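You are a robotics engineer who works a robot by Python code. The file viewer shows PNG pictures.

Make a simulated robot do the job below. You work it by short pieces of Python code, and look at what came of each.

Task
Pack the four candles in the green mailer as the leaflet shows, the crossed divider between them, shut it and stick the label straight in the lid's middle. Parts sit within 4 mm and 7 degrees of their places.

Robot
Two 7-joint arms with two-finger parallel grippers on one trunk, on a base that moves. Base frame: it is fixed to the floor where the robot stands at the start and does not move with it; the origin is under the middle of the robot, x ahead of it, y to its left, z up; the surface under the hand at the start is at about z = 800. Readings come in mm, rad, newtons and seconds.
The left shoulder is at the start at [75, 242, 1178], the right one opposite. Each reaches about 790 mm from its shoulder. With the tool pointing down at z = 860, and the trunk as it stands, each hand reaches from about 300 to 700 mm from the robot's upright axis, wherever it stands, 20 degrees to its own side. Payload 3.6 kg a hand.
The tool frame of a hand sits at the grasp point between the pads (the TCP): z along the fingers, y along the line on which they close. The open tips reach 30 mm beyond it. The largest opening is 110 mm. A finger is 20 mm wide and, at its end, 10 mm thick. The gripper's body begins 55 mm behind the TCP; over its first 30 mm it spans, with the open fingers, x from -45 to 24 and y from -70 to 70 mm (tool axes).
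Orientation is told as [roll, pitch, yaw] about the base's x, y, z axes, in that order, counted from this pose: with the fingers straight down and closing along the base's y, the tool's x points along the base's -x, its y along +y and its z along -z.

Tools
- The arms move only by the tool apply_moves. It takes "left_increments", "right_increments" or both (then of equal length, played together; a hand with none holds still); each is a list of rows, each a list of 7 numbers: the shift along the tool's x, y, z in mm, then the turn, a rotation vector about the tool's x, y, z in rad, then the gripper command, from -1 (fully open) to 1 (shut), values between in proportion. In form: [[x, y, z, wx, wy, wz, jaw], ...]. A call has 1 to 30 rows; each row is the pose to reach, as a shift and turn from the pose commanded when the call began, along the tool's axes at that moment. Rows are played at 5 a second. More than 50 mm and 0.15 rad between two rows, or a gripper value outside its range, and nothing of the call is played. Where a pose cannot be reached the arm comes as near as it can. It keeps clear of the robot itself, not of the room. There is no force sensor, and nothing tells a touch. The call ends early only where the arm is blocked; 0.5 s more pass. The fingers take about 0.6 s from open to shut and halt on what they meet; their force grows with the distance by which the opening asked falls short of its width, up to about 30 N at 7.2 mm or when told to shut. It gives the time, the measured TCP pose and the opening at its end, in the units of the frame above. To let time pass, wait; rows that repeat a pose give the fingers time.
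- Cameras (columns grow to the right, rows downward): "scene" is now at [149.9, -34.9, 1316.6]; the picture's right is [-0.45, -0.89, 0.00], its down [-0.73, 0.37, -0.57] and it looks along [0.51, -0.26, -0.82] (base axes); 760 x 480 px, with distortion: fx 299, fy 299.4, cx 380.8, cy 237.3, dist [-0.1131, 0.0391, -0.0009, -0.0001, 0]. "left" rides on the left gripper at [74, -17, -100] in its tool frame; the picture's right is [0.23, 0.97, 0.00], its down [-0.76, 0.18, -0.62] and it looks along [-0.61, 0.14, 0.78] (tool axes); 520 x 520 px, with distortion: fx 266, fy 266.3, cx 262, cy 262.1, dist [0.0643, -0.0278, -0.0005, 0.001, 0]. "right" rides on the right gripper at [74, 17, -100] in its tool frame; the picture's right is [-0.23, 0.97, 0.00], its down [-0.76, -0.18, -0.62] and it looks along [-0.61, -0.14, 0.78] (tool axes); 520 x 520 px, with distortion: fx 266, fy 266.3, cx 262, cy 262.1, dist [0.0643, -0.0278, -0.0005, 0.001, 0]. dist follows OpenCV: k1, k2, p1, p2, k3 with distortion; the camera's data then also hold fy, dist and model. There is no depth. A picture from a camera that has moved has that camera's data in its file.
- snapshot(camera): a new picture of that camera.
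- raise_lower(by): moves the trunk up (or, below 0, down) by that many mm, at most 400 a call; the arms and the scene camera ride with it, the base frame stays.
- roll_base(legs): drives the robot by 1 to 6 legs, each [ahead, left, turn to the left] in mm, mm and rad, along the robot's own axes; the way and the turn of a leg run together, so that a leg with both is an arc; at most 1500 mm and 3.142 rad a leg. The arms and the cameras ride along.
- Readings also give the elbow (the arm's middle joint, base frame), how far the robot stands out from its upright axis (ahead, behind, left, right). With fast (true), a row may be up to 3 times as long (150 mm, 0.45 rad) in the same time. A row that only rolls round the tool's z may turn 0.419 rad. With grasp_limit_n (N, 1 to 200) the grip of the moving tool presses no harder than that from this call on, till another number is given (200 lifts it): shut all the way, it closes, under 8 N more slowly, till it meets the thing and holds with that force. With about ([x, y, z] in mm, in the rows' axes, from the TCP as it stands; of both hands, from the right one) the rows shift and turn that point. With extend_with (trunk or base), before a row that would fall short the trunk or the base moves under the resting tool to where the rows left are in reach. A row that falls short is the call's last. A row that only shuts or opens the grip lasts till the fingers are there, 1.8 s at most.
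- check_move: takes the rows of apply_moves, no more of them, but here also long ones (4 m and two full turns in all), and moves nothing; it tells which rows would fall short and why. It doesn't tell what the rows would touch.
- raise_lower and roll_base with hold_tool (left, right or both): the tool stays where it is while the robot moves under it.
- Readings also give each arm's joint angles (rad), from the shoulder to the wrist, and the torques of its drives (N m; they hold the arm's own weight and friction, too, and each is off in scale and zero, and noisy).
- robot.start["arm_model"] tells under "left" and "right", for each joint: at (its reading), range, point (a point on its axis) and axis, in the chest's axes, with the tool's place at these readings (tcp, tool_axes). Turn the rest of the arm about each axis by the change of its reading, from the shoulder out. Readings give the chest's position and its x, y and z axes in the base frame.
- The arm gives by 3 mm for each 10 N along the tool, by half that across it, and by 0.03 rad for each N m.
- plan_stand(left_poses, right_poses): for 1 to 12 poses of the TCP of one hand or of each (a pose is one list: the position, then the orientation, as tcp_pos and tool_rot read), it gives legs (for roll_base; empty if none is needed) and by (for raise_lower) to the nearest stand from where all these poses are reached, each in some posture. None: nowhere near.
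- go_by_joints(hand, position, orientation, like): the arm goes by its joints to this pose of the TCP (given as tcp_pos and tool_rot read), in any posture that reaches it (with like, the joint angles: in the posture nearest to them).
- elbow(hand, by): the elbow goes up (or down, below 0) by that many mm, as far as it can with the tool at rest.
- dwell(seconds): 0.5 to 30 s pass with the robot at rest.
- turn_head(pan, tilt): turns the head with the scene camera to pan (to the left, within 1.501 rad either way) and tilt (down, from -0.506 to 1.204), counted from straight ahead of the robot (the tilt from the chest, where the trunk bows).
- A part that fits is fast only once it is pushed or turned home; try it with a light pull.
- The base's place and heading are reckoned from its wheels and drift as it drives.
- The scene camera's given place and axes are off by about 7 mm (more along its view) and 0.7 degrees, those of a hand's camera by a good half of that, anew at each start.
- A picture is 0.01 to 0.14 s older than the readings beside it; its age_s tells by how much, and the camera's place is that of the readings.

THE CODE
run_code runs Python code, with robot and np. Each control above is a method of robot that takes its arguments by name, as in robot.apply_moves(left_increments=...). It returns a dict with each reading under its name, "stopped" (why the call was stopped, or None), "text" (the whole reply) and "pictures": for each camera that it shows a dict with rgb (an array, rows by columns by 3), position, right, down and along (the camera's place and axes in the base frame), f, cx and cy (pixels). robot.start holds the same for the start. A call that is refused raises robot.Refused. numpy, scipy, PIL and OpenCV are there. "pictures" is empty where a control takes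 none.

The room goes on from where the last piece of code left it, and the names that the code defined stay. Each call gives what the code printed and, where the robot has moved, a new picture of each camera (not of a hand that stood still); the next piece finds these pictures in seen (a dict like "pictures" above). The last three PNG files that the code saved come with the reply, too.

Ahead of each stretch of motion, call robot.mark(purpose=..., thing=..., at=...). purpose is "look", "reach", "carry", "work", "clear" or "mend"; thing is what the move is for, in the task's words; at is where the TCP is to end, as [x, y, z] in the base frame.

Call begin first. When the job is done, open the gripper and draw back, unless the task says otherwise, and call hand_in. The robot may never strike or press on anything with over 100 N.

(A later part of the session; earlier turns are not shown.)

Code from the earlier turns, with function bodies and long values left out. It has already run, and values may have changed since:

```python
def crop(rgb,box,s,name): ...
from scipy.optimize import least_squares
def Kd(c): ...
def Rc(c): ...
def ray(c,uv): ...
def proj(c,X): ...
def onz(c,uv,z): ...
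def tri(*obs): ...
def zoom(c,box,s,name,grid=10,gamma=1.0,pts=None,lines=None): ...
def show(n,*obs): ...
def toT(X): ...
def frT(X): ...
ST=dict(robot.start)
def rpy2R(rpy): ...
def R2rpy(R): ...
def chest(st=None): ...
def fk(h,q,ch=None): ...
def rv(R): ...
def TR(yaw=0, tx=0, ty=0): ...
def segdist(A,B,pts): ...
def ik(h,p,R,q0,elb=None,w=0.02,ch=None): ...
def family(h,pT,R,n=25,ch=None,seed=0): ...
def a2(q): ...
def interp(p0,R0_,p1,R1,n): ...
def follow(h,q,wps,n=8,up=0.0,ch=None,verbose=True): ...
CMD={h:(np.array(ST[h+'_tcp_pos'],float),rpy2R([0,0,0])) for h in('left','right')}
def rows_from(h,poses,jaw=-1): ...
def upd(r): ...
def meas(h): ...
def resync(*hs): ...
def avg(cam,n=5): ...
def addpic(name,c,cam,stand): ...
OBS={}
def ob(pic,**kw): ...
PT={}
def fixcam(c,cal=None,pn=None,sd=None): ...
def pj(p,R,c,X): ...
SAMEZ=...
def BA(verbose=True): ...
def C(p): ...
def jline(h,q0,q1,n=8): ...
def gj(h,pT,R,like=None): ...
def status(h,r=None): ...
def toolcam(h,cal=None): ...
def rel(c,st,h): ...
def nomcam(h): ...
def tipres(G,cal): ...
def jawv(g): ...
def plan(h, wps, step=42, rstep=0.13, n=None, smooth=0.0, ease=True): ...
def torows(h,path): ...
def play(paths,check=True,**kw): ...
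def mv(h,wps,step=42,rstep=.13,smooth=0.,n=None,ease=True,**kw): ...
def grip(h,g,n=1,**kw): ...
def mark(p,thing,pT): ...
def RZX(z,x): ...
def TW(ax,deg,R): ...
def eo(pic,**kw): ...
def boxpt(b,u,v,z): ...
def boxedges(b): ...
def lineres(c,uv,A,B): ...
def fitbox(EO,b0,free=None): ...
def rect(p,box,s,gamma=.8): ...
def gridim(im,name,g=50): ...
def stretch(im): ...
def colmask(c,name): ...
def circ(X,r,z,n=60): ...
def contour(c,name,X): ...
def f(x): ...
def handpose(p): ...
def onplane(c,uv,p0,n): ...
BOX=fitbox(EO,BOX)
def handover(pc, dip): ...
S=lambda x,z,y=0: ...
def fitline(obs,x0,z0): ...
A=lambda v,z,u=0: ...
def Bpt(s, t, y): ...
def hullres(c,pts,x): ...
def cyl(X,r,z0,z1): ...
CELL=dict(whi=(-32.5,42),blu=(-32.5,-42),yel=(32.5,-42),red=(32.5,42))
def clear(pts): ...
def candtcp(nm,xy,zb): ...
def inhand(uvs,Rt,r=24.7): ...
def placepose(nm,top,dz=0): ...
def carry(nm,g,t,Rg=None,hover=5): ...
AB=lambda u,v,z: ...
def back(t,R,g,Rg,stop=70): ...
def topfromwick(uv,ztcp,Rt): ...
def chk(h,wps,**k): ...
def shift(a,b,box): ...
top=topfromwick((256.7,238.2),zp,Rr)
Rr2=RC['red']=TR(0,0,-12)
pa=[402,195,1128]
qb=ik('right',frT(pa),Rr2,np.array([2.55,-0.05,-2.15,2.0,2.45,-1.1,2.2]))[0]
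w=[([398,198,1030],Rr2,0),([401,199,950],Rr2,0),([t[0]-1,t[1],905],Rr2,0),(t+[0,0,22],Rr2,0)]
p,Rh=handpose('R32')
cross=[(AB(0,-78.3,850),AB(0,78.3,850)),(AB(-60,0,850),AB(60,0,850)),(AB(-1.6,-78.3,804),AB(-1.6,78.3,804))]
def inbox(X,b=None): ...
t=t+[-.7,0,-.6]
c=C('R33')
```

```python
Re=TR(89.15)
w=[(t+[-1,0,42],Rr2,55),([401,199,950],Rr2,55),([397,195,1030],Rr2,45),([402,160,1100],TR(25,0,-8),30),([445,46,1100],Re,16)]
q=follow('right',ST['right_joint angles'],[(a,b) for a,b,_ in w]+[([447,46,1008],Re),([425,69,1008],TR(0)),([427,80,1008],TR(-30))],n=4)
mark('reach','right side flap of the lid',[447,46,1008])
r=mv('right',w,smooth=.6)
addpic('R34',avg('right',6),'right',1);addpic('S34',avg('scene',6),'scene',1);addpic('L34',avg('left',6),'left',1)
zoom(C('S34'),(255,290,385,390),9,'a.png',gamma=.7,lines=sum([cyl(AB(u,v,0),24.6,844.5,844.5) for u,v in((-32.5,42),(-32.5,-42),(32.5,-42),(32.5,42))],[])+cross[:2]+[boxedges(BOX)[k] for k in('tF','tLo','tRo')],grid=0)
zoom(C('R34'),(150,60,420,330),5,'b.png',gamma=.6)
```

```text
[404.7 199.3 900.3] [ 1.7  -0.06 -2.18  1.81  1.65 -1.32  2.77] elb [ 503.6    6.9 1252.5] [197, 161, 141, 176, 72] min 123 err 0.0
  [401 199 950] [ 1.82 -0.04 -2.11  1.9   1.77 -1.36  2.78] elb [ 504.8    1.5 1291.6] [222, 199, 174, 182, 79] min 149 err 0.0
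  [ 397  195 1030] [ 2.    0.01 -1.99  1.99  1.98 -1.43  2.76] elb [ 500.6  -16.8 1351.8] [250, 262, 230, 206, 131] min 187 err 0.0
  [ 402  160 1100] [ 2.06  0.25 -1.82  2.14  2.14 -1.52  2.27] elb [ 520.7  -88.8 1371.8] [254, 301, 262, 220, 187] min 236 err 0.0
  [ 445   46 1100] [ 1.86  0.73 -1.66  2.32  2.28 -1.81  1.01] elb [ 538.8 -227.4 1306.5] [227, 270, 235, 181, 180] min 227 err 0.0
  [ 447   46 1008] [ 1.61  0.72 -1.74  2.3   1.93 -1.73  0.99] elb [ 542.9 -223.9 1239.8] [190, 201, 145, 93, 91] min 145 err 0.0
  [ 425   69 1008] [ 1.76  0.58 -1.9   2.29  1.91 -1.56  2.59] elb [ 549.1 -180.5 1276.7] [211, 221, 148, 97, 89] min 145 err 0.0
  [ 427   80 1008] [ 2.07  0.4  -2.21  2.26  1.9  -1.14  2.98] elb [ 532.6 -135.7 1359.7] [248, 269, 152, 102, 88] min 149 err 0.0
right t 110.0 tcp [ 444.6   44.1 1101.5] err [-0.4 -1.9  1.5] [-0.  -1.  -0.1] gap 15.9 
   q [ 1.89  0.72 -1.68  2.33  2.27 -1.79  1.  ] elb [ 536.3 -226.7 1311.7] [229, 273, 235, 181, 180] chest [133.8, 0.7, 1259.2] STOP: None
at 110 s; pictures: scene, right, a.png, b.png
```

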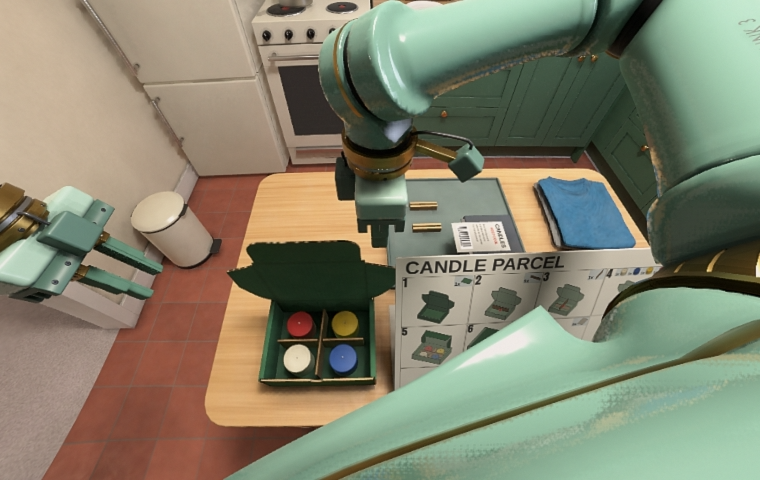

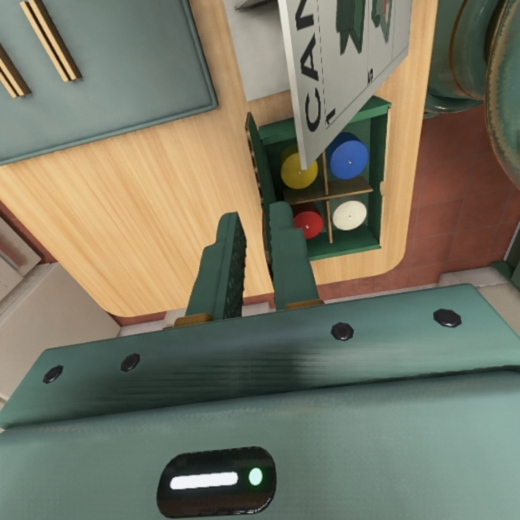

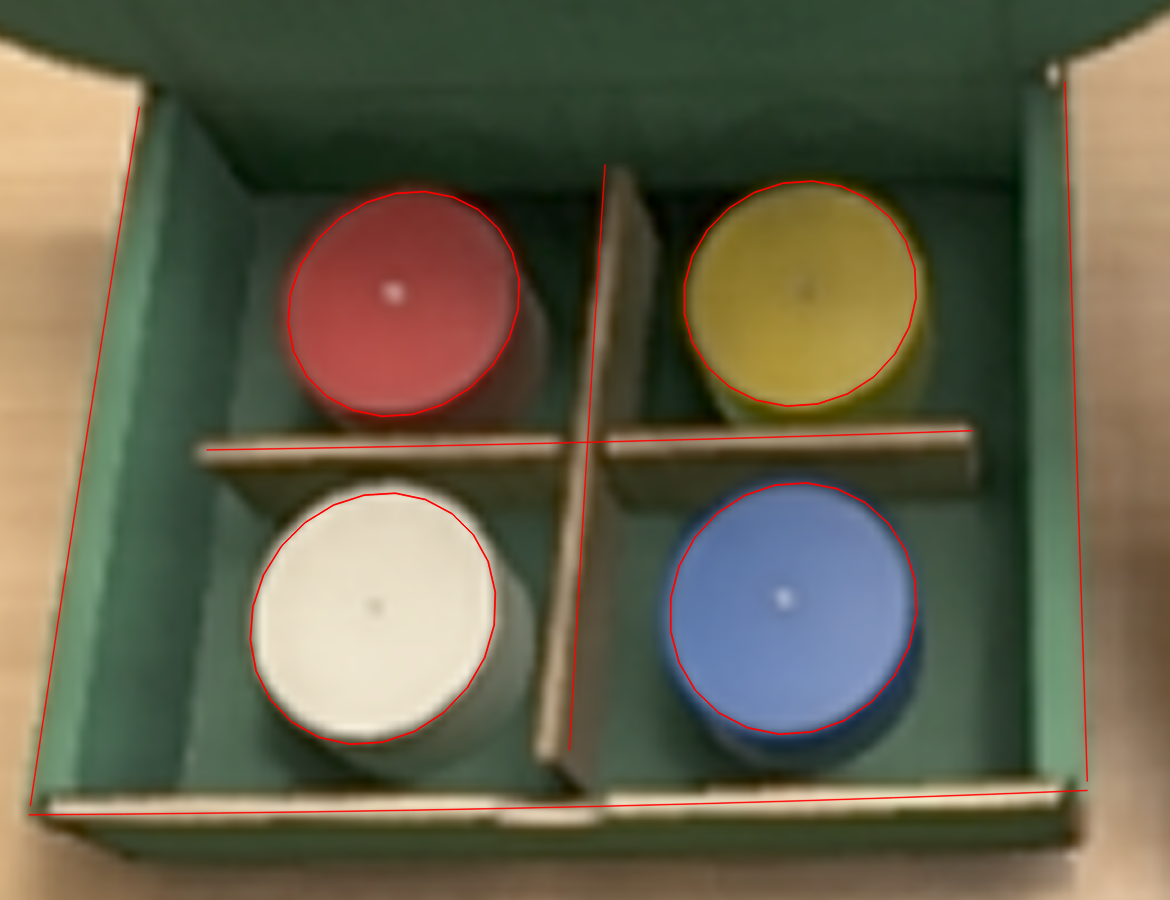

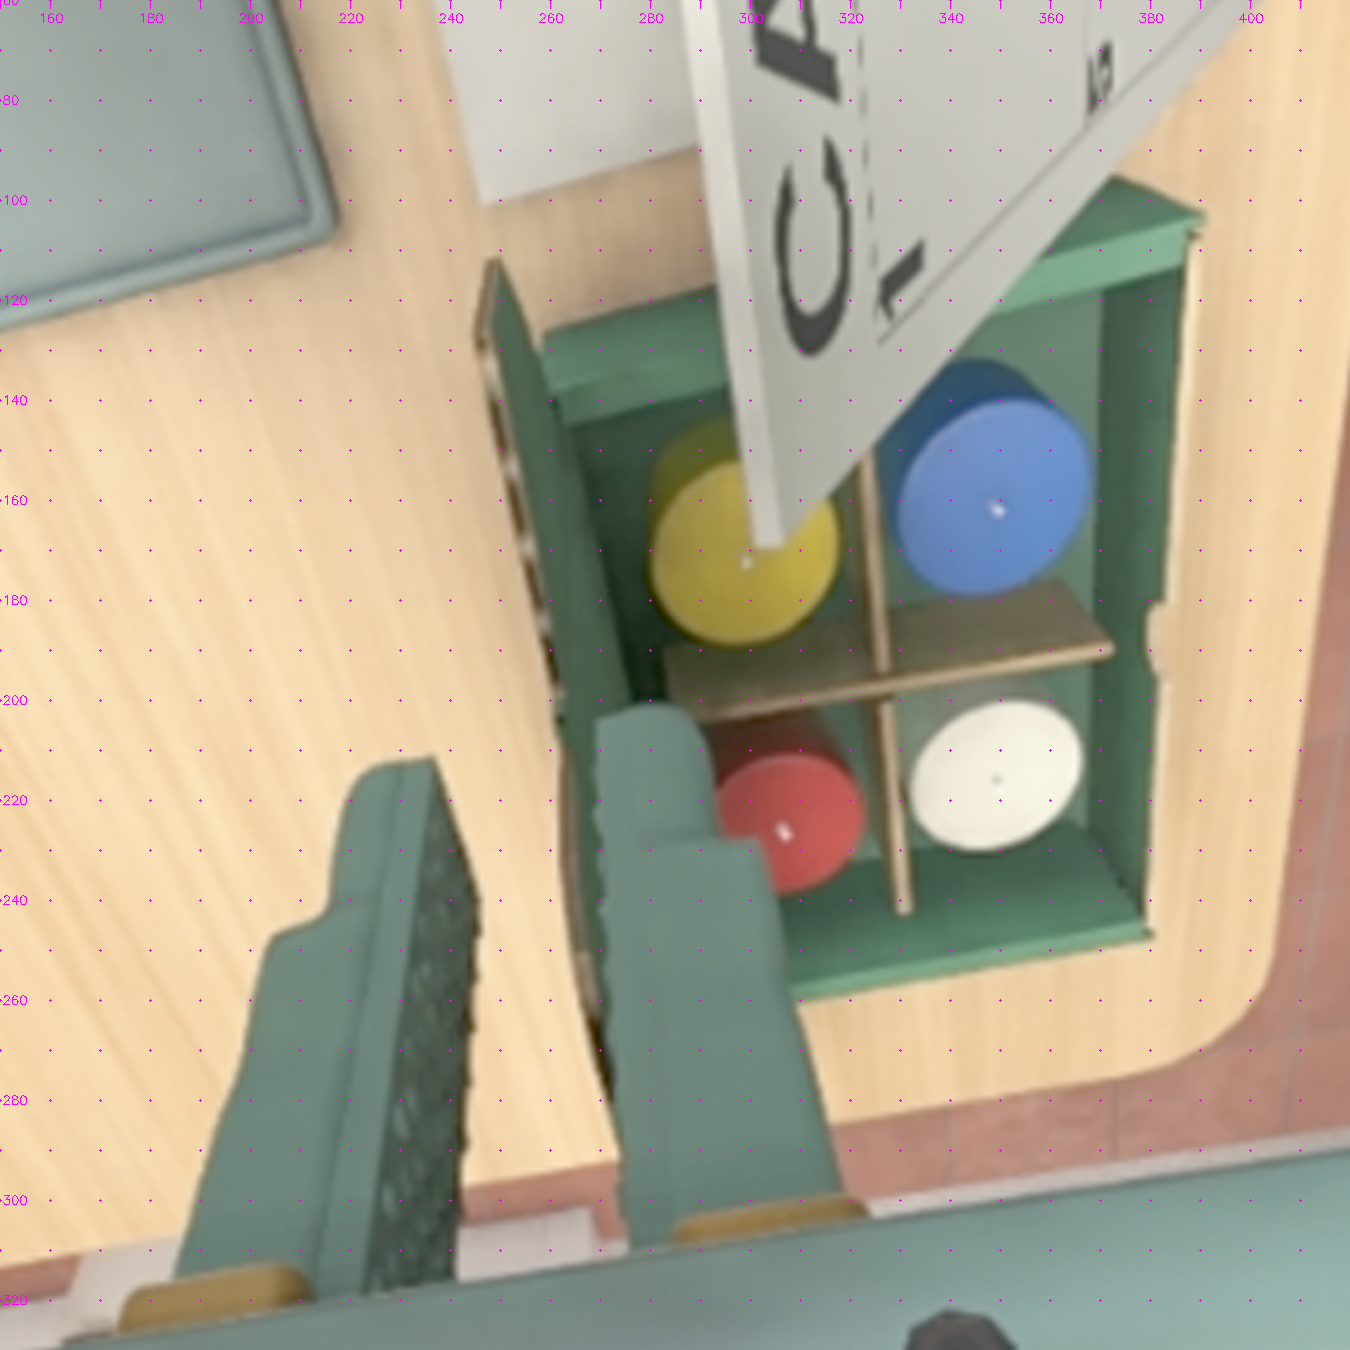

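```python
zoom(C('R31'),(40,70,400,290),3.9,'a.png',gamma=.5)
zoom(C('L34'),(175,65,345,300),5.5,'b.png',gamma=.55)
zoom(C('S34'),(220,232,402,312),7.7,'c.png',gamma=.5)
```

```text
at 110 s; pictures: a.png, b.png, c.png
```

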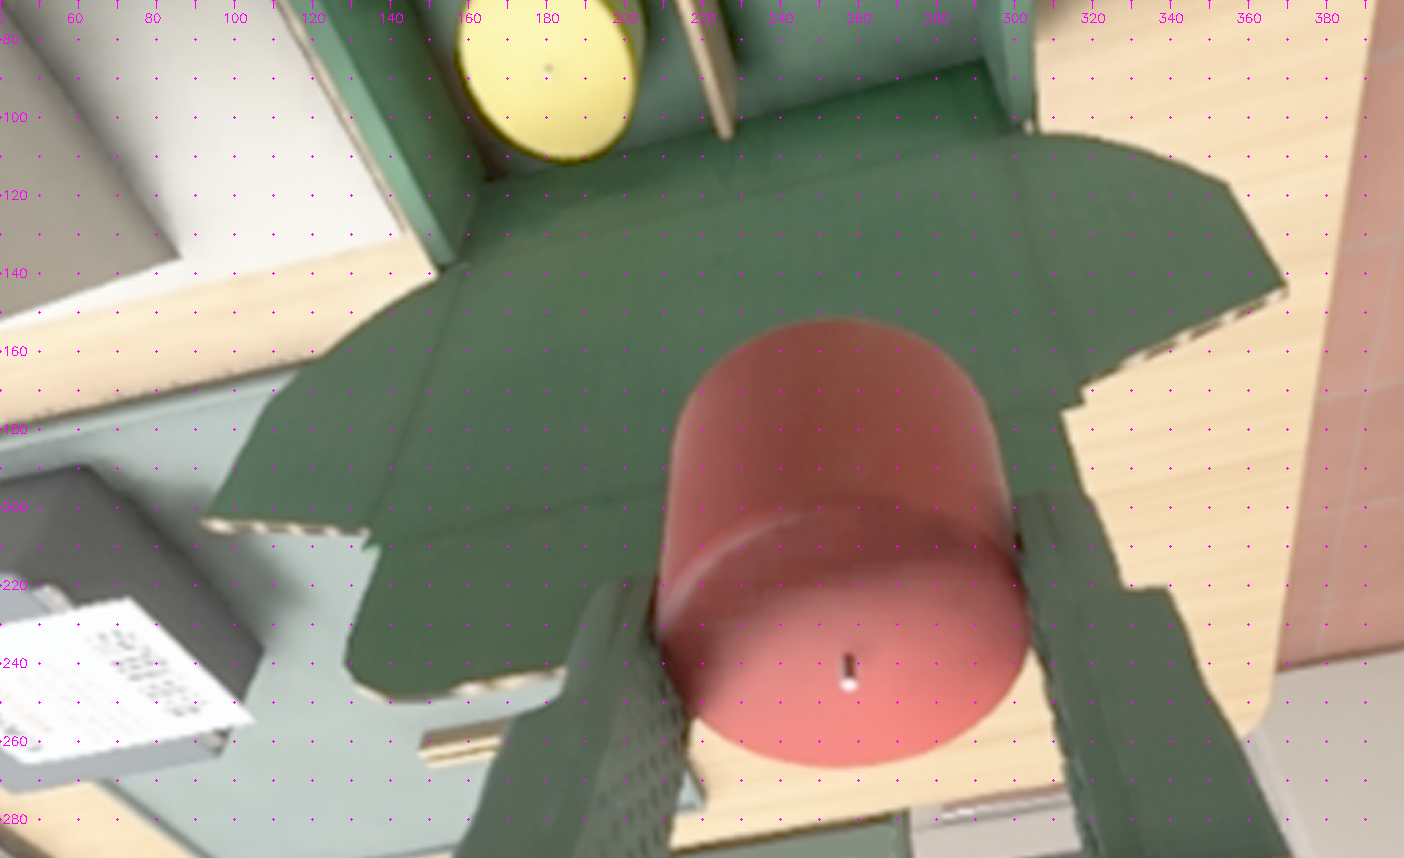

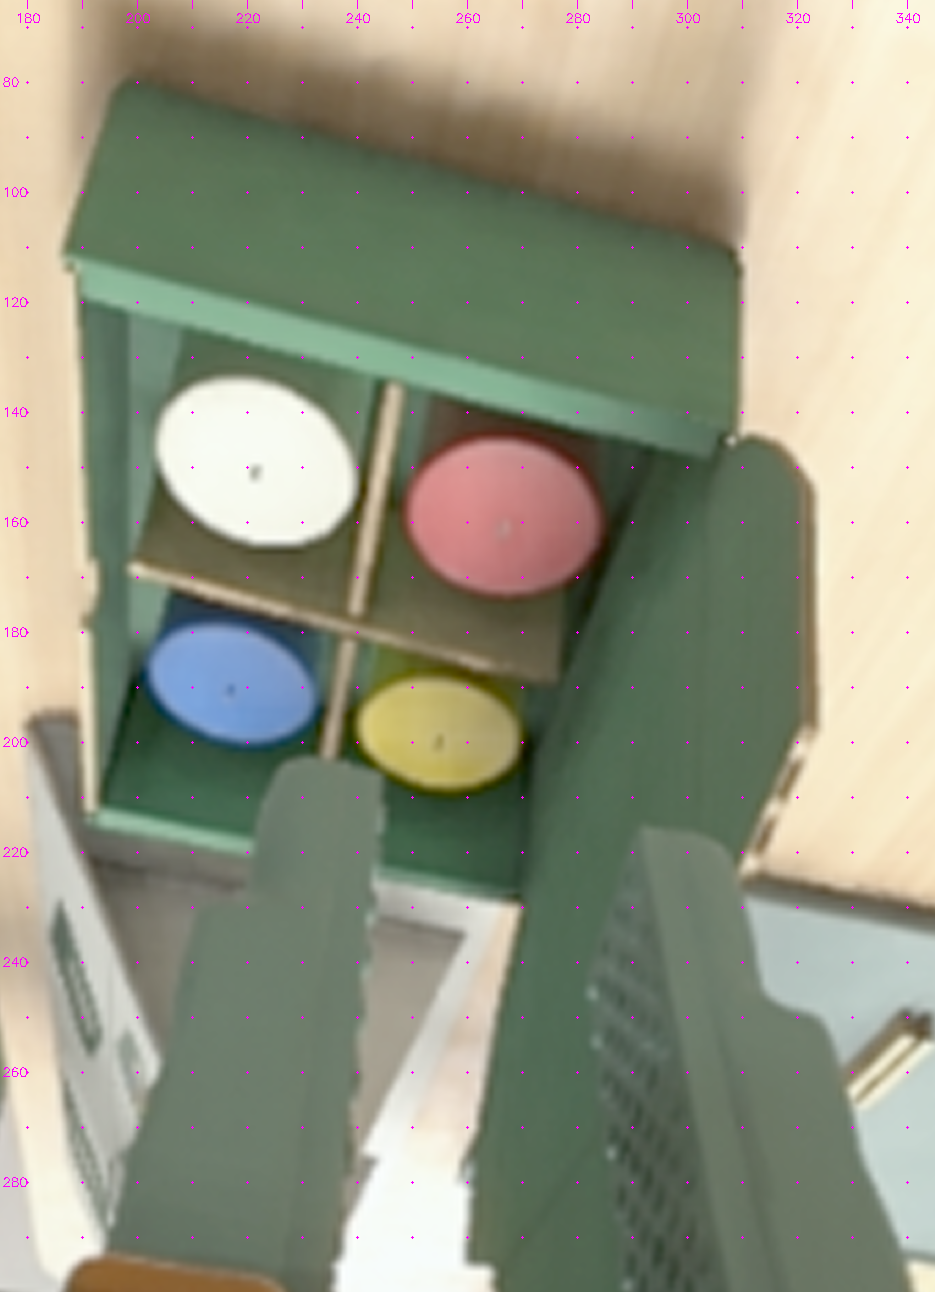

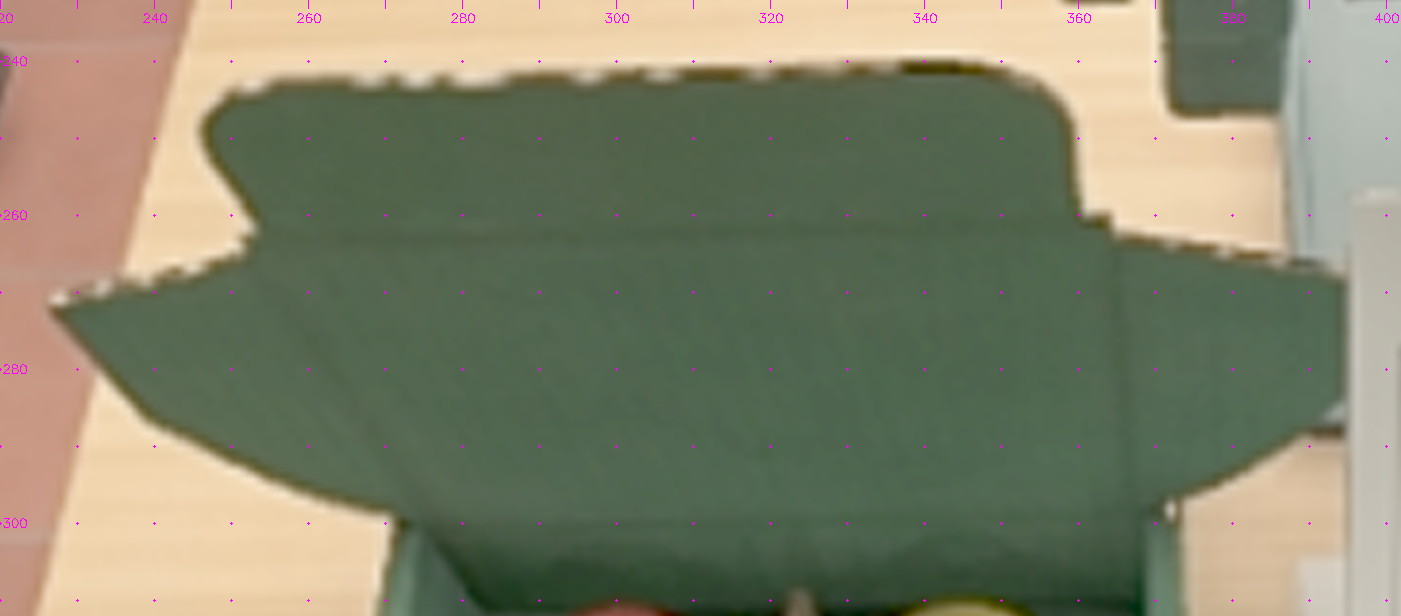

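```python
ob('R31',earL2=(370,144.5),earLk2=(354.3,117),earR2=(92,204.5),earRk2=(110,171.5),base=(143,130.5),yel2=(180.6,87.4),lab3=(105.3,254.7),lab2=(73.3,223.5))
ob('L34',earL2=(322,198),earLk2=(322,154),wFL2=(189,114.5),wFR2=(191.7,213),yel2=(254.8,200.5),whi2=(221.3,151.5),blu2=(217,191),red2=(266.5,161.5),bF2=(198.3,168.2),base=(259.7,234.3))
ob('S34',earL2=(226.8,271.3),earLk2=(239.5,286.5),wFL2=(260.4,380),wFR2=(373,378),yel2=(344.6,322.3),whi2=(296.7,357.4),blu2=(342.1,356.4),red2=(298.7,322.5),bF2=(315.6,374.2),leafTL=(395.5,257),base=(388.6,305))
ob('R34',earR2=(245.8,127.5),earRk2=(248.7,111.5),wFL2=(378.8,245.7),wFR2=(389.2,107),base=(246.5,101),yel2=(299.3,172.5),whi2=(349.3,215.8),blu2=(349.6,162),red2=(307,226.5),bF2=(372.6,189.8),leafTL=(305,169.3))
SAMEZ+= [['wFL2','wFR2','wFL'],['yel2','whi2','blu2','red2']]
BA(verbose=('leafTL','wFL','wFR','wFL2','wFR2','earL2','earLk2','earR2','earRk2','lab2','lab3'))
d=(toT(PT['wFL2'])+toT(PT['wFR2'])-toT(PT['wFL'])-toT(PT['wFR']))/2;print('box shift',d)
for k in('whi2','blu2','yel2','red2','bF2','earL2','earLk2','earR2','earRk2','wFL2','wFR2'):print(k,inbox(PT[k]))
nb=frT([np.cos(np.radians(BOX[2])),np.sin(np.radians(BOX[2])),0])
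for pic,uvs in(('R31',[(136,206),(147,170),(157,138),(316.5,170),(309,140),(301,106),(133,210.5),(317.7,174),(137,210),(312,175.5),(142,249.5),(183,242)]),('S34',[(364.6,263),(367,298),(252,265),(273,299),(300,262.4),(300,242)])):
    for uv in uvs: print(pic,uv,inbox(onplane(C(pic),uv,AB(70.7,0,900),nb)))
```

```text
rms 1.06 stand {0: array([ 0.3,  0.2, -1.7])}
scene [-0.7  0.7 -0.3  3.1  8.1 -1.3] +- [1.  0.9 0.7 1.6 1.7 1.4]
left [-1.6 -0.9 -2.7  0.   2.5  5. ] +- [0.4 0.3 0.5 1.4 1.5 1.4]
right [ 1.6 -0.9  0.5 -6.5  7.6  2.1] +- [0.3 0.3 0.4 1.4 1.5 1.2]
  outlier L0 lLt [1.4 0.6]
  outlier R0 lLt [0.2 1.1]
  outlier L34 base [ 12.8 -18.7]
wFL      [307.  254.7 860.7] [0.4 0.4 0.7]
wFR      [303.5  63.7 860.7] [0.4 0.4 0.8]
leafTL   [ 416.7   25.8 1062.9] [0.4 0.4 0.7]
lab2     [ 530.8 -119.1  882.3] [0.5 0.5 0.7]
lab3     [ 606.6 -120.7  882.6] [0.4 0.4 0.6]
earL2    [454.  293.3 978.3] [0.6 0.5 0.7]
earLk2   [454.  293.7 922.8] [0.6 0.5 0.8]
earR2    [448.7  16.7 980. ] [0.4 0.5 0.9]
earRk2   [448.5  17.1 920.3] [0.5 0.5 1. ]
wFL2     [307.9 253.7 860.5] [0.7 0.6 0.7]
wFR2     [303.   62.2 860.6] [0.6 0.6 0.8]
box shift [ 0.2 -1.3 -0.1]
whi2 [-31.7  41.4 845.8]
blu2 [-33.1 -40.1 846.1]
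yel2 [ 31.7 -42.7 846.1]
red2 [ 32.4  43.9 846.1]
bF2 [-62.5   4.8 849.4]
earL2 [ 74.6 137.9 978.3]
earLk2 [ 74.5 138.3 922.8]
earR2 [  73.4 -138.7  980. ]
earRk2 [  73.2 -138.3  920.3]
wFL2 [-70.9  96.1 860.5]
wFR2 [-73.  -95.4 860.6]
R31 (136, 206) [  70.7  -83.9 1001. ]
R31 (147, 170) [ 70.7 -87.  939.1]
R31 (157, 138) [ 70.7 -90.  866.5]
R31 (316.5, 170) [  70.7   86.  1004.6]
R31 (309, 140) [ 70.7  87.7 953.3]
R31 (301, 106) [ 70.7  90.6 876.1]
R31 (133, 210.5) [  70.7  -85.3 1007.1]
R31 (317.7, 174) [  70.7   86.  1010.6]
R31 (137, 210) [  70.7  -81.2 1007.6]
R31 (312, 175.5) [  70.7   81.1 1010.9]
R31 (142, 249.5) [  70.7  -63.  1061.2]
R31 (183, 242) [  70.7  -28.5 1061.4]
S34 (364.6, 263) [ 70.7 -87.7 999.4]
S34 (367, 298) [ 70.7 -87.2 866.6]
S34 (252, 265) [  70.7   86.  1002.8]
S34 (273, 299) [ 70.7  91.2 873.5]
S34 (300, 262.4) [  70.7   10.2 1006.9]
S34 (300, 242) [  70.7   -1.6 1061.4]
at 110 s; pictures: none, as the robot has not moved
```

```python
del OBS['base']['L34'];BA(verbose=('leafTL',))
def earpose(side,phi,r,ztip,tilt,lat=0.,uc=73.5,vc=87.5):
    # side +1 left, -1 right; phi fold angle; returns TCP (table axes) and R
    yaw=BOX[2]-90*side+phi*side;R=TR(yaw,0,-tilt);a=np.radians(BOX[2]+side*(90+phi))
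    tip=boxpt(BOX,uc,side*vc,ztip)+r*np.array([np.cos(a),np.sin(a),0])
    return tip-30*toT(R[:,2])+lat*toT(R[:,1]),R
pe,Rle=earpose(1,0,25,975,30);print(pe)
pre=pe-45*toT(Rle[:,2])
arc=[earpose(1,f,25,975,30) for f in np.linspace(0,125,6)[1:]]
follow('left',ST['left_joint angles'],[(pre,Rle),(pe,Rle)]+arc,n=3)
print(chk('left',[(pre,Rle),(pe,Rle)]+arc))
mark('reach','left side flap of the lid',pe)
r=mv('left',[(pre,Rle,16),(pe,Rle,14)],smooth=.5,step=28)
```

```text
rms 0.26 stand {0: array([ 0.3,  0.3, -1.6])}
scene [-1.   0.9 -0.2  3.4  8.3 -0.9] +- [1.  0.9 0.7 1.6 1.7 1.4]
left [-1.6 -1.  -2.7 -1.   2.1  5.5] +- [0.3 0.3 0.5 1.4 1.5 1.4]
right [ 1.5 -0.9  0.6 -6.4  8.   2.3] +- [0.3 0.3 0.4 1.4 1.5 1.2]
  outlier L0 lLt [1.4 0.6]
  outlier R0 lLt [0.2 1.2]
leafTL   [ 416.6   25.9 1062.9] [0.4 0.4 0.7]
[ 452.8  282.9 1001. ]
  [ 453.1  305.4 1040. ] [ 1.31  0.66 -1.26  1.74  2.26 -1.68 -0.48] elb [ 202.8  540.2 1175.3] [499, 517, 405, 364, 168] min 405 err 0.0
  [ 452.8  282.9 1001. ] [ 1.23  0.61 -1.28  1.74  2.14 -1.61 -0.49] elb [ 207.3  528.3 1151.4] [496, 494, 371, 333, 128] min 371 err 0.0
  [ 435.8  279.4 1001. ] [ 1.17  0.73 -1.28  1.99  1.82 -1.4  -0.01] elb [ 171.9  547.3 1147.7] [500, 512, 359, 322, 126] min 359 err 0.0
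  [ 421.9  269.1 1001. ] [ 1.13  0.76 -1.31  2.2   1.47 -1.41  0.65] elb [ 161.   548.8 1139.4] [500, 506, 332, 299, 124] min 332 err 0.0
  [ 413.7  253.8 1001. ] [ 1.11  0.66 -1.36  2.32  1.27 -1.7   1.39] elb [ 183.2  530.4 1124.9] [497, 471, 294, 264, 121] min 294 err 0.0
  [ 412.7  236.6 1001. ] [ 1.16  0.47 -1.46  2.3   1.35 -2.12  2.15] elb [ 230.5  493.3 1120.2] [479, 416, 246, 223, 119] min 246 err 0.0
  [ 419.1  220.5 1001. ] [ 1.33  0.27 -1.62  2.17  1.66 -2.39  2.89] elb [ 287.   451.5 1156.9] [448, 363, 196, 178, 104] min 196 err 0.0
every row is in reach
left t 112.0 tcp [ 451.9  281.2 1001.7] err [-0.9 -1.7  0.7] [ 0.6 -0.9  0.9] gap 14.1 
   q [ 1.23  0.62 -1.28  1.75  2.13 -1.61 -0.49] elb [ 205.8  526.1 1151.3] [496, 495, 371, 333, 128] chest [133.9, 0.6, 1259.2] STOP: None
at 112 s; pictures: scene, left
```

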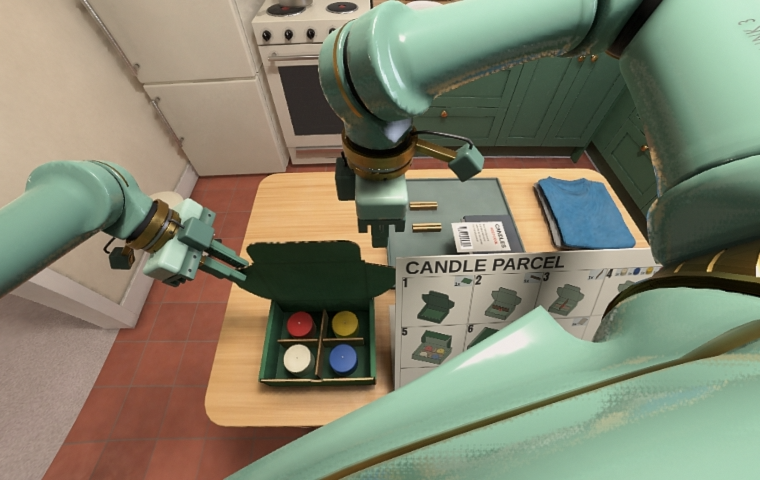

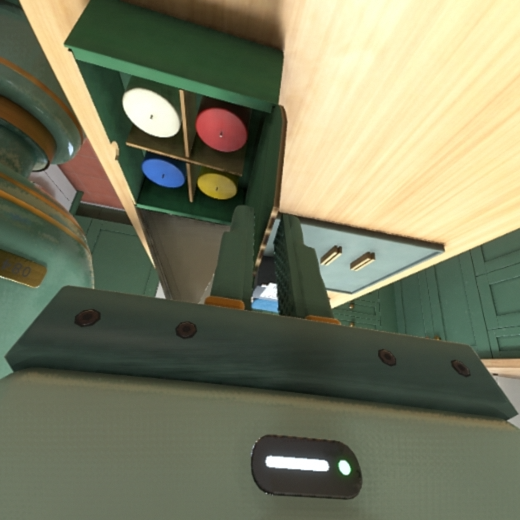

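```python
def arcpath(side,f0,f1,r,ztip,tilt,gap,stepdeg=7.3,**k):
    n=int(np.ceil(abs(f1-f0)/stepdeg));return [(frT(p),R,gap) for p,R in [earpose(side,f,r,ztip,tilt,**k) for f in np.linspace(f0,f1,n+1)[1:]]]
mark('work','left side flap of the lid',earpose(1,112,25,975,30)[0])
r=play({'left':[(CMD['left'][0],CMD['left'][1],5.5)]+arcpath(1,0,112,25,975,30,5.5)})
addpic('S35',avg('scene',4),'scene',1);addpic('L35',avg('left',4),'left',1);addpic('R35',avg('right',4),'right',1)
zoom(C('R35'),(200,60,470,330),4,'a.png',gamma=.6)
```

```text
left t 116.5 tcp [ 413.6  229.1 1001.6] err [-1.3  0.6  0.6] [-2.1 -6.6 -2.9] gap 5.6 
   q [ 1.24  0.38 -1.54  2.26  1.47 -2.27  2.51] elb [ 258.1  475.9 1134.8] [467, 391, 224, 203, 116] chest [133.5, 0.6, 1259.3] STOP: None
at 117 s; pictures: scene, left, a.png
```

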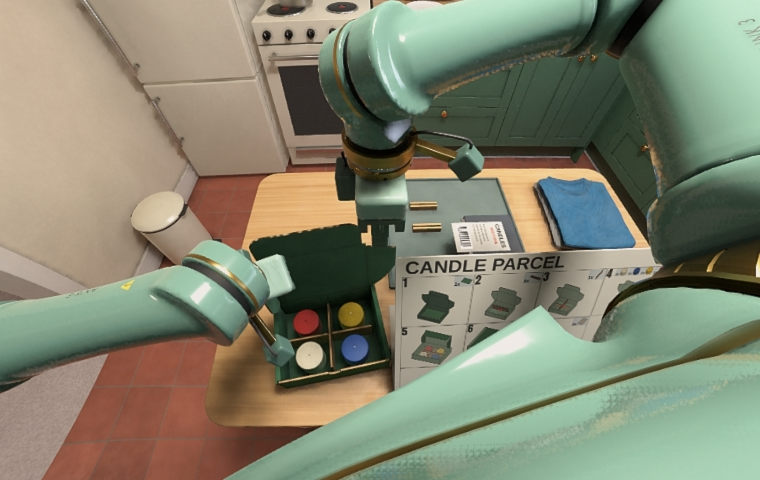

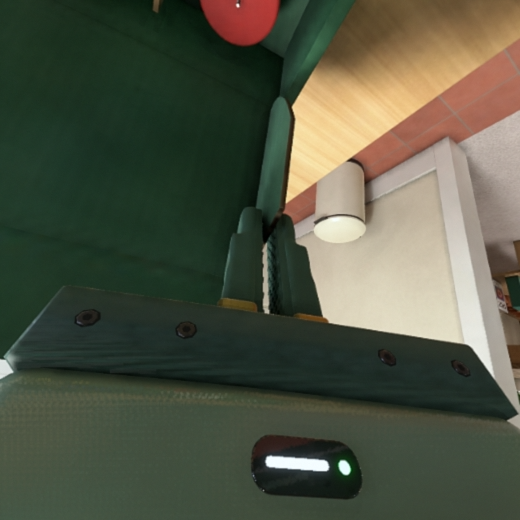

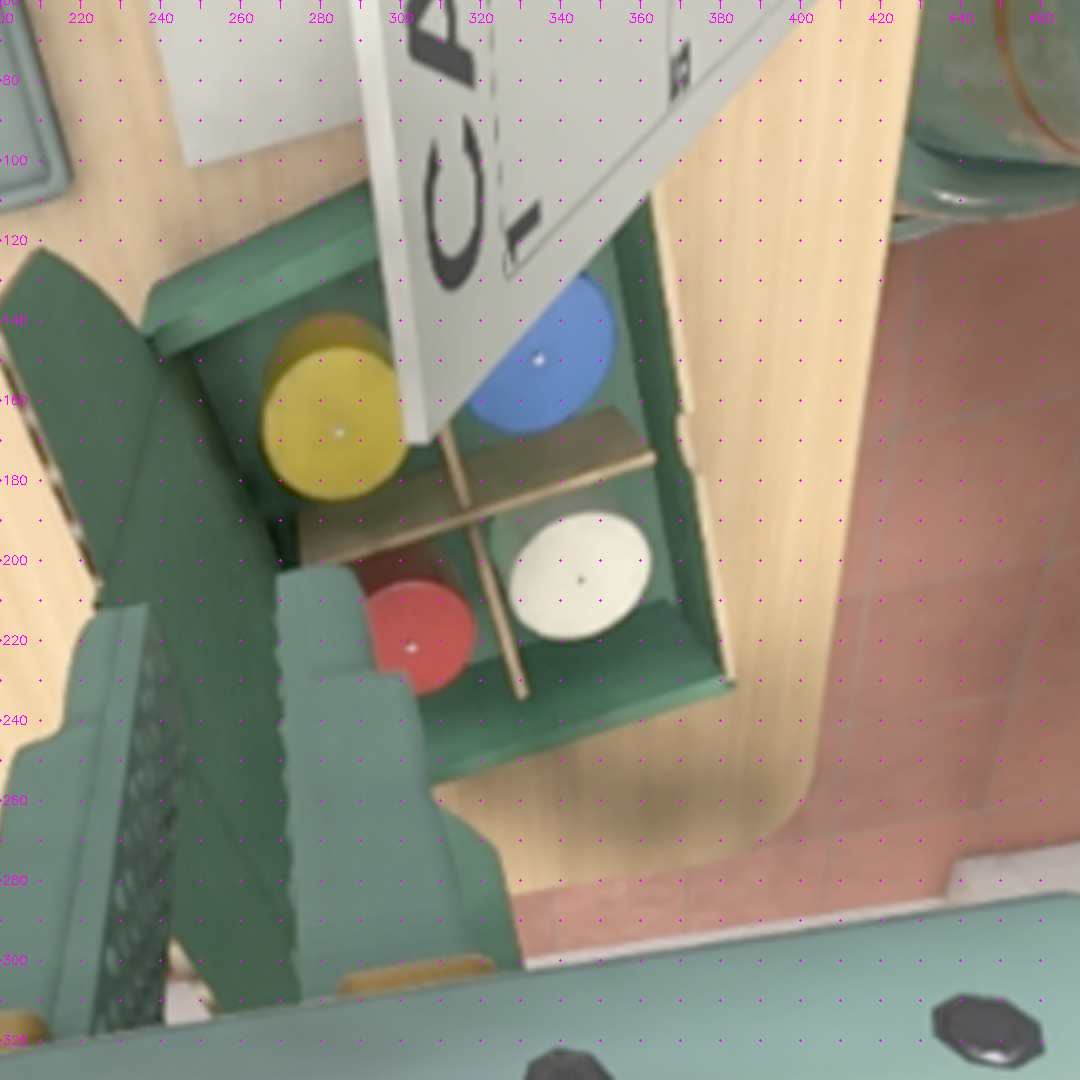

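```python
zoom(C('S35'),(235,215,405,400),7,'a.png',gamma=.6)
zoom(C('R35'),(170,90,400,320),5.5,'b.png',gamma=.6)
zoom(C('L35'),(140,0,380,260),5,'c.png',gamma=.5)
print(ST['left_joint torques'])
```

```text
[15.33, -0.05, 4.44, 1.51, -0.36, 0.05, 0.0]
at 117 s; pictures: a.png, b.png, c.png
```

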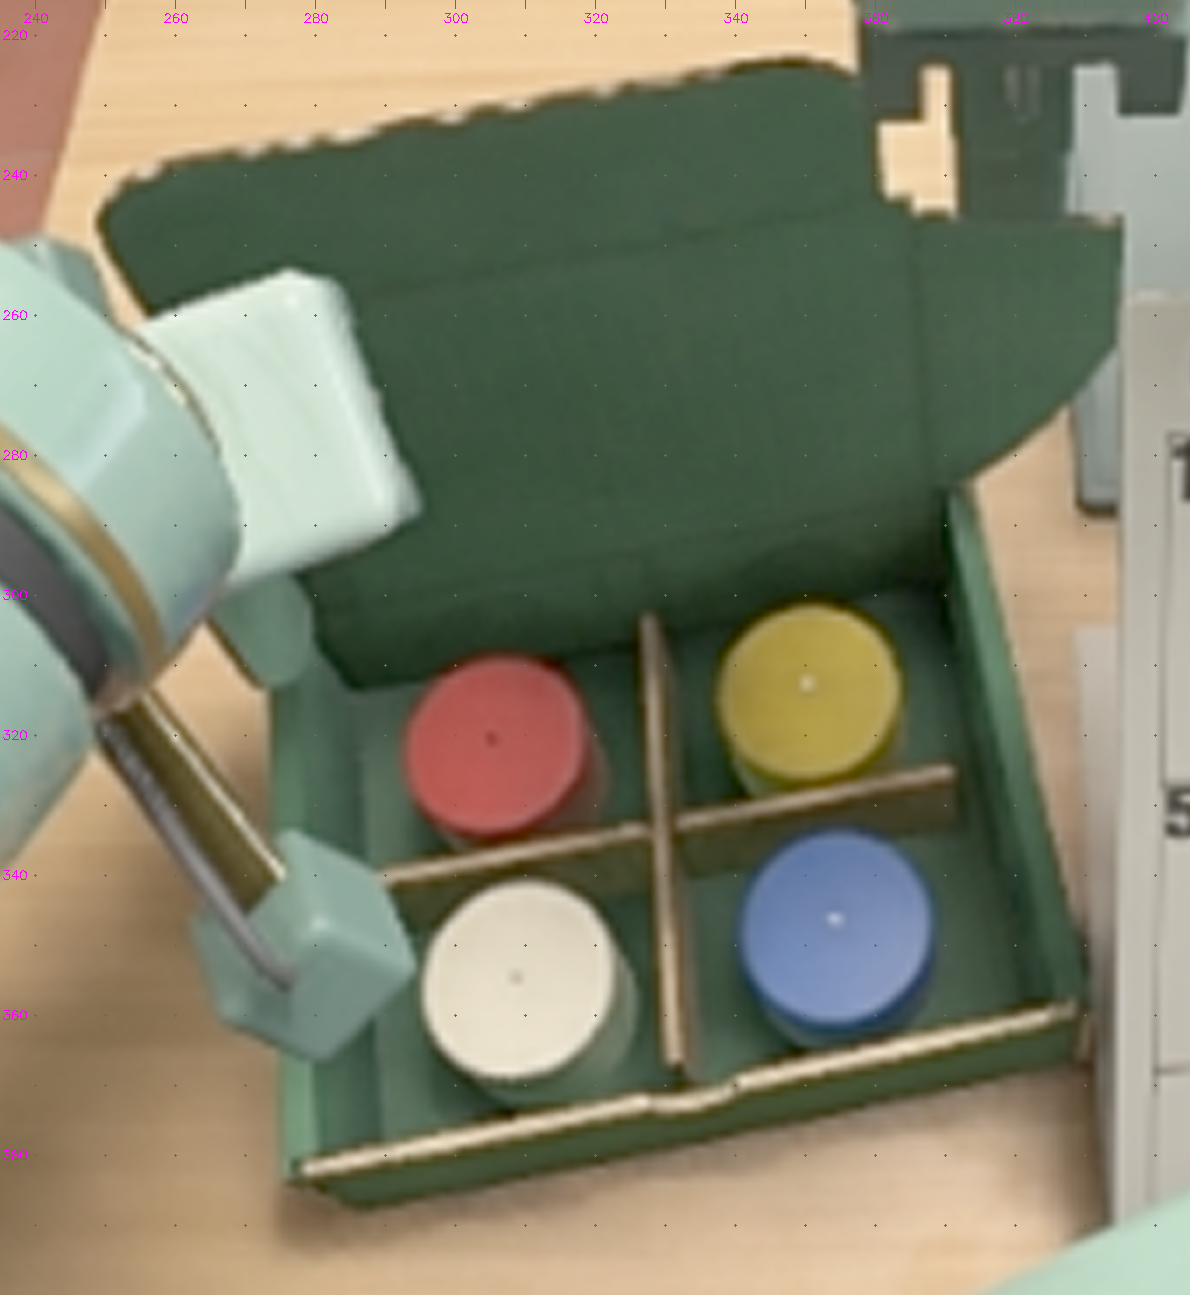

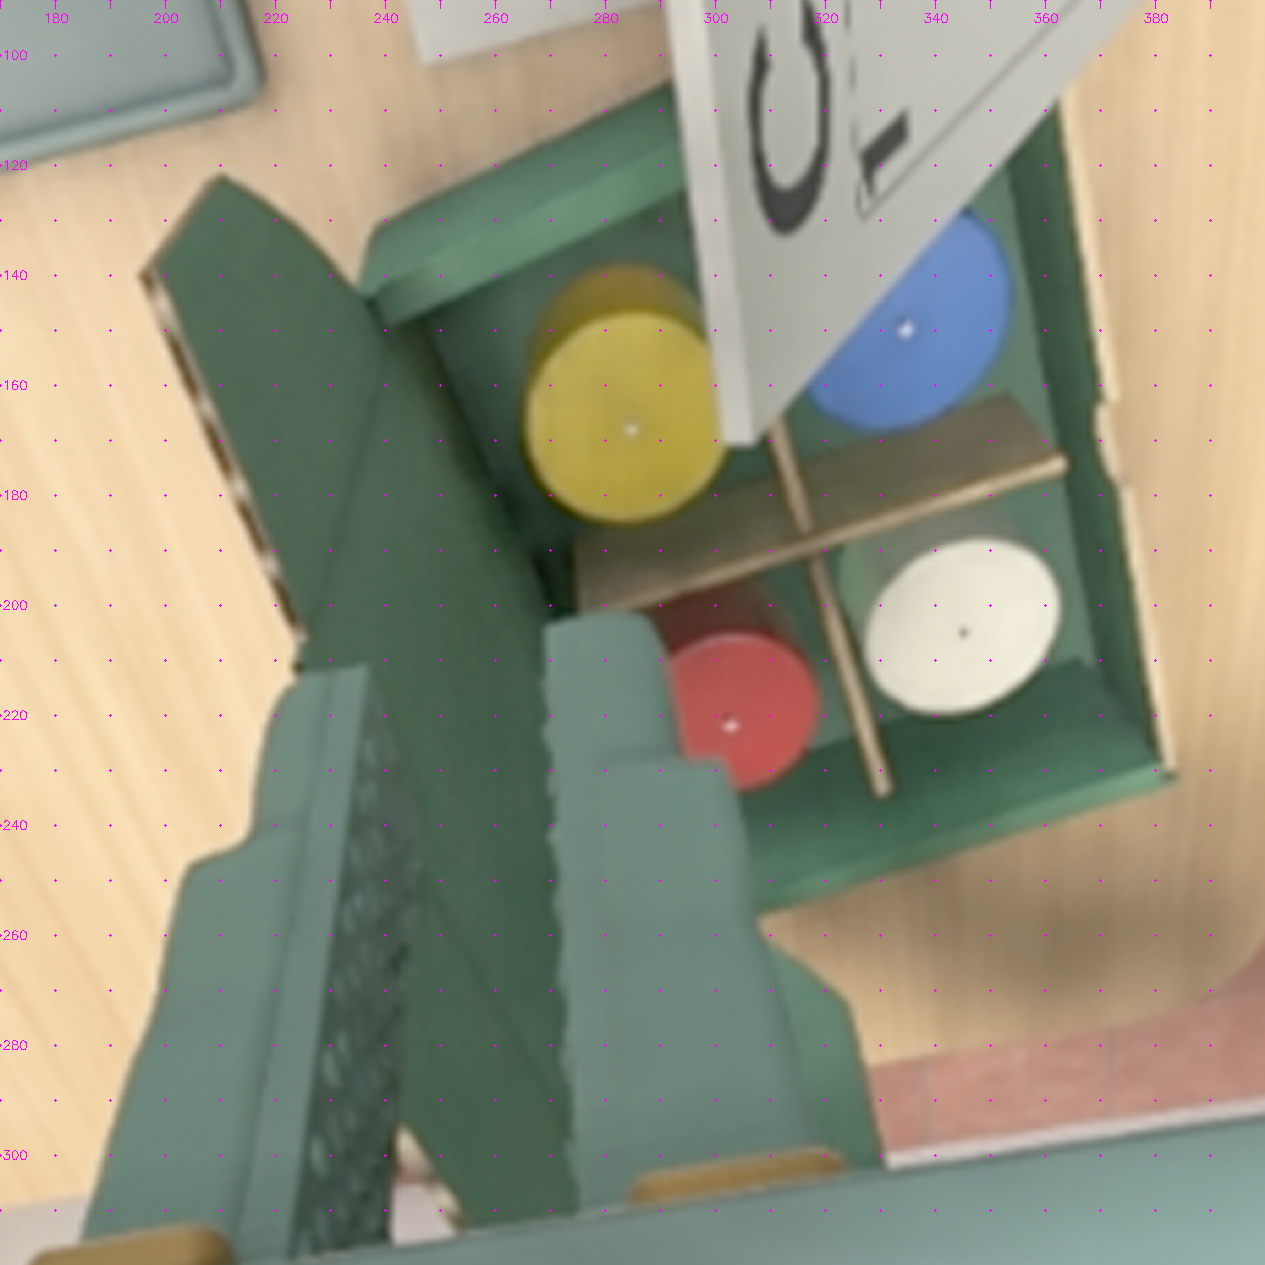

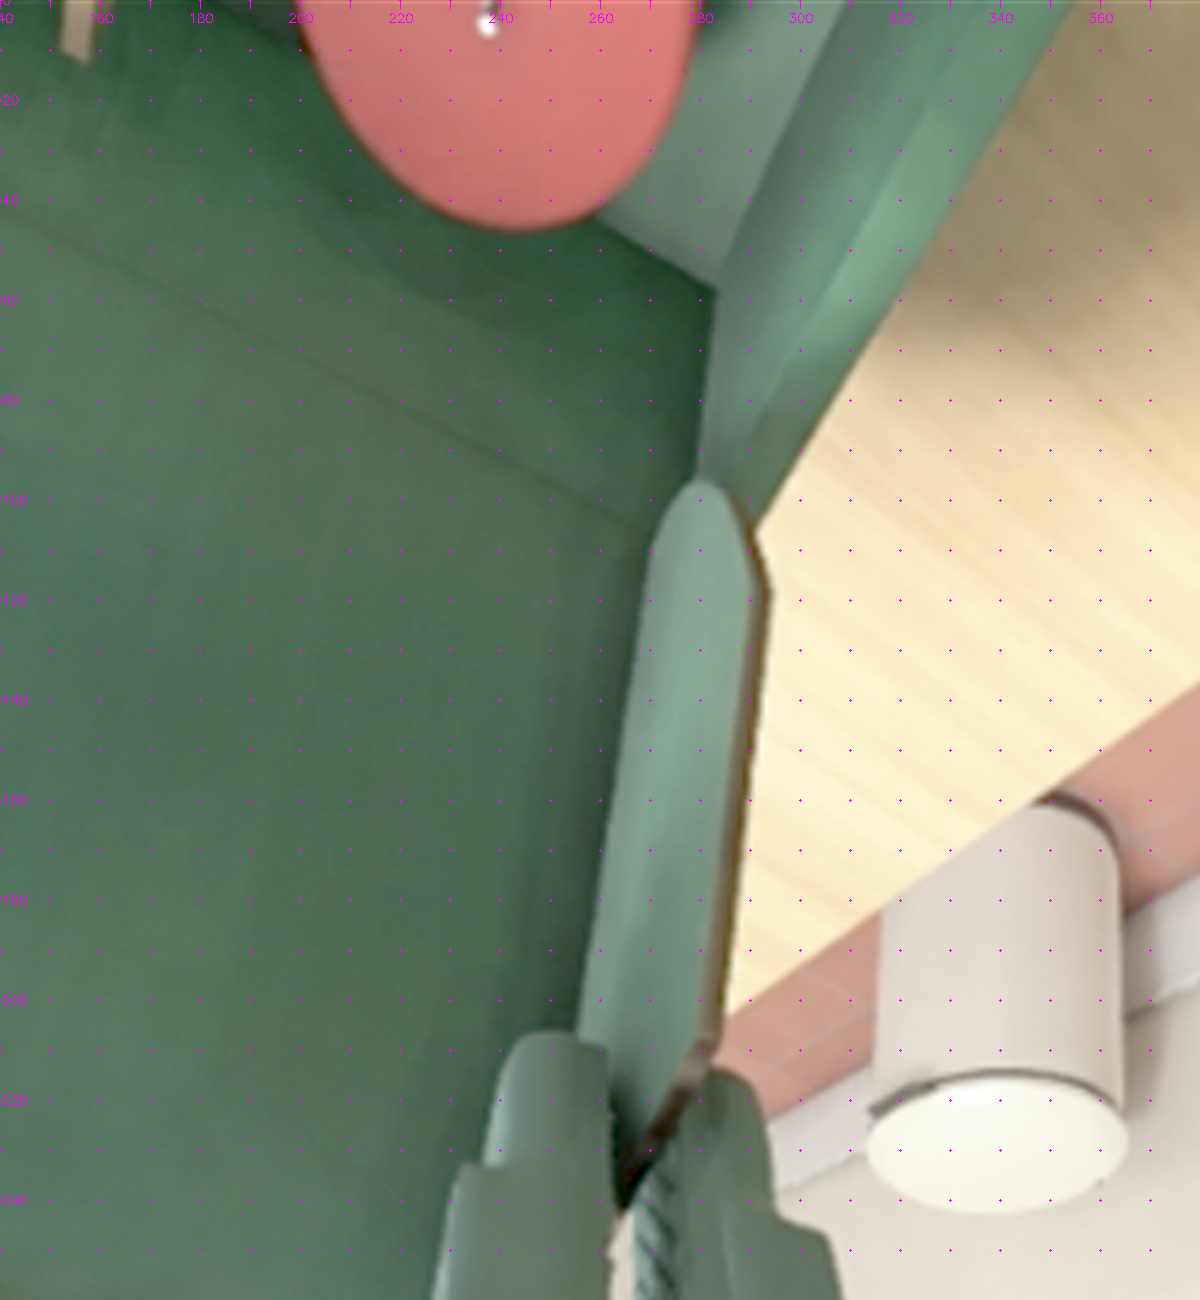

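```python
UH,ZH,VC,LL,LT=73.0,864.5,87.5,141.5,54.
def lidframe(m):
    a=np.radians(m[3]);el=np.array([-np.cos(a),0,np.sin(a)]);en=np.array([-np.sin(a),0,-np.cos(a)]) # along the lid, toward its inside
    return np.array([UH,0,ZH]),el,en
def loc2T(m,x): return boxpt(m,*x)
def onlid(m,l,v,n=0): o,el,en=lidframe(m);return o+el*l+en*n+[0,v,0]
def onear(m,side,l,r):
    f=np.radians(m[4 if side>0 else 5]);return onlid(m,l,side*(VC+r*np.cos(f)),r*np.sin(f))
def ontuck(m,s,v): f=np.radians(m[6]);return onlid(m,LL+s*np.cos(f),v,s*np.sin(f))
def mpts(m):
    L=dict(wFL=(-72.1,95.7,860.6),wFR=(-72.1,-95.7,860.6),fBL=(70.7,90.2,803.5),fBR=(70.7,-90.2,803.5),
      whi=(-31.7,41.4,846),blu=(-33.1,-40.1,846),yel=(31.7,-42.7,846),red=(32.4,43.9,846),
      earL=onear(m,1,114.5,50.8),earLk=onear(m,1,57,50.8),earR=onear(m,-1,114.5,50.8),earRk=onear(m,-1,57,50.8),earL0=onear(m,1,136,0),earR0=onear(m,-1,136,0),
      hL=onlid(m,0,VC),hR=onlid(m,0,-VC),lidL=onlid(m,LL,VC),lidR=onlid(m,LL,-VC),tL=ontuck(m,LT,63),tR=ontuck(m,LT,-63),tL1=ontuck(m,LT-19,82),tR1=ontuck(m,LT-19,-82),tL0=ontuck(m,0,82),tR0=ontuck(m,0,-82),
      oBL=(73,99.3,862),oBR=(73,-99.3,862),oFL=(-74,99.3,862),oFR=(-74,-99.3,862))
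    return {k:frT(loc2T(m,v)) for k,v in L.items()}
MED=dict(front=('wFL','wFR'),hinge=('hL','hR'),crL=('hL','lidL'),crR=('hR','lidR'),crT=('lidL','lidR'),tip=('tL','tR'),tuL=('tL0','tL1'),tuR=('tR0','tR1'),eLt=('earL0','earL'),eLo=('earL','earLk'),eRt=('earR0','earR'),eRo=('earR','earRk'),oL=('oBL','oFL'),oR=('oBR','oFR'))
def mlines(m): Q=mpts(m);return [(Q[a],Q[b]) for a,b in MED.values()]
def fitm(m0,obs,free):
    m0=np.array(m0,float);cs={p:C(p) for p in obs};lab=[]
    def f(x):
        m=m0.copy();m[free]=x;Q=mpts(m);r=[];lab.clear()
        for p,d in obs.items():
            for k,v in d.items():
                if k in Q: r+=list(proj(cs[p],Q[k])-v);lab.extend([(p,k)]*2)
                else:
                    for uv in v: r.append(lineres(cs[p],uv,Q[MED[k][0]],Q[MED[k][1]]));lab.append((p,k))
        return r
    s=least_squares(f,m0[free],loss='soft_l1',f_scale=1.);m=m0.copy();m[free]=s.x;r=f(s.x)
    print('x y yaw lid earL earR tuck',m,'rms %.2f'%np.std(r),[(l,round(float(e),1)) for l,e in zip(lab,r) if abs(e)>1.6]);return m
M0=fitm([377.5,156.5,-1,90,0,0,0],{'S34':dict(wFL=(260.4,380),wFR=(373,378),earL=(226.8,271.3),earLk=(239.5,286.5),tip=[(300,242)],crT=[(300,262.4)]),'R34':dict(earR=(245.8,127.5),earRk=(248.7,111.5),wFL=(378.8,245.7),wFR=(389.2,107)),'L34':dict(earL=(322,198),earLk=(322,154),wFL=(189,114.5),wFR=(191.7,213))},[0,1,2,3,6])
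M=fitm([385,140,8,90,100,0,0],{'S35':dict(wFL=(278.3,382),wFR=(388,359),earR=(395.2,246),earRk=(394.5,264),yel=(350.3,312.5),blu=(354.3,346.2),whi=(308.6,354.5),red=(305.2,320.5),tip=[(270,236),(340,224)],crT=[(290,257),(355,244.7)]),'R35':dict(wFL=(382.5,229.7),earR=(196,139.5),earRk=(210,122),yel=(284.7,168),blu=(334.7,149.8),whi=(345,205),red=(302.7,221.8)),'L35':dict(red=(237.4,4.3),earL=(282,209),earLk=(292,118),fBL=(283.3,58))},[0,1,2,3,4,5,6])
for k in('oFR','oBR','hL','hR','lidL','lidR','earR'):print(k,toT(mpts(M)[k]))
zoom(C('S35'),(235,215,405,400),6,'a.png',gamma=.6,lines=mlines(M),grid=0)
```

```text
x y yaw lid earL earR tuck [377.5 156.4  -1.1  90.3   0.    0.    2.9] rms 0.62 [(('L34', 'earLk'), -1.6)]
x y yaw lid earL earR tuck [389.8 140.6   8.7  92.1  93.7  -2.    0.1] rms 0.70 [(('R35', 'blu'), -1.6), (('L35', 'earLk'), -1.9)]
oFR [331.6  31.3 862. ]
oBR [476.9  53.4 862. ]
hL [448.8 238.1 864.5]
hR [475.1  65.1 864.5]
lidL [ 453.9  238.9 1005.9]
lidR [ 480.3   65.9 1005.9]
earR [488.6  15.8 978.9]
at 117 s; pictures: a.png
```

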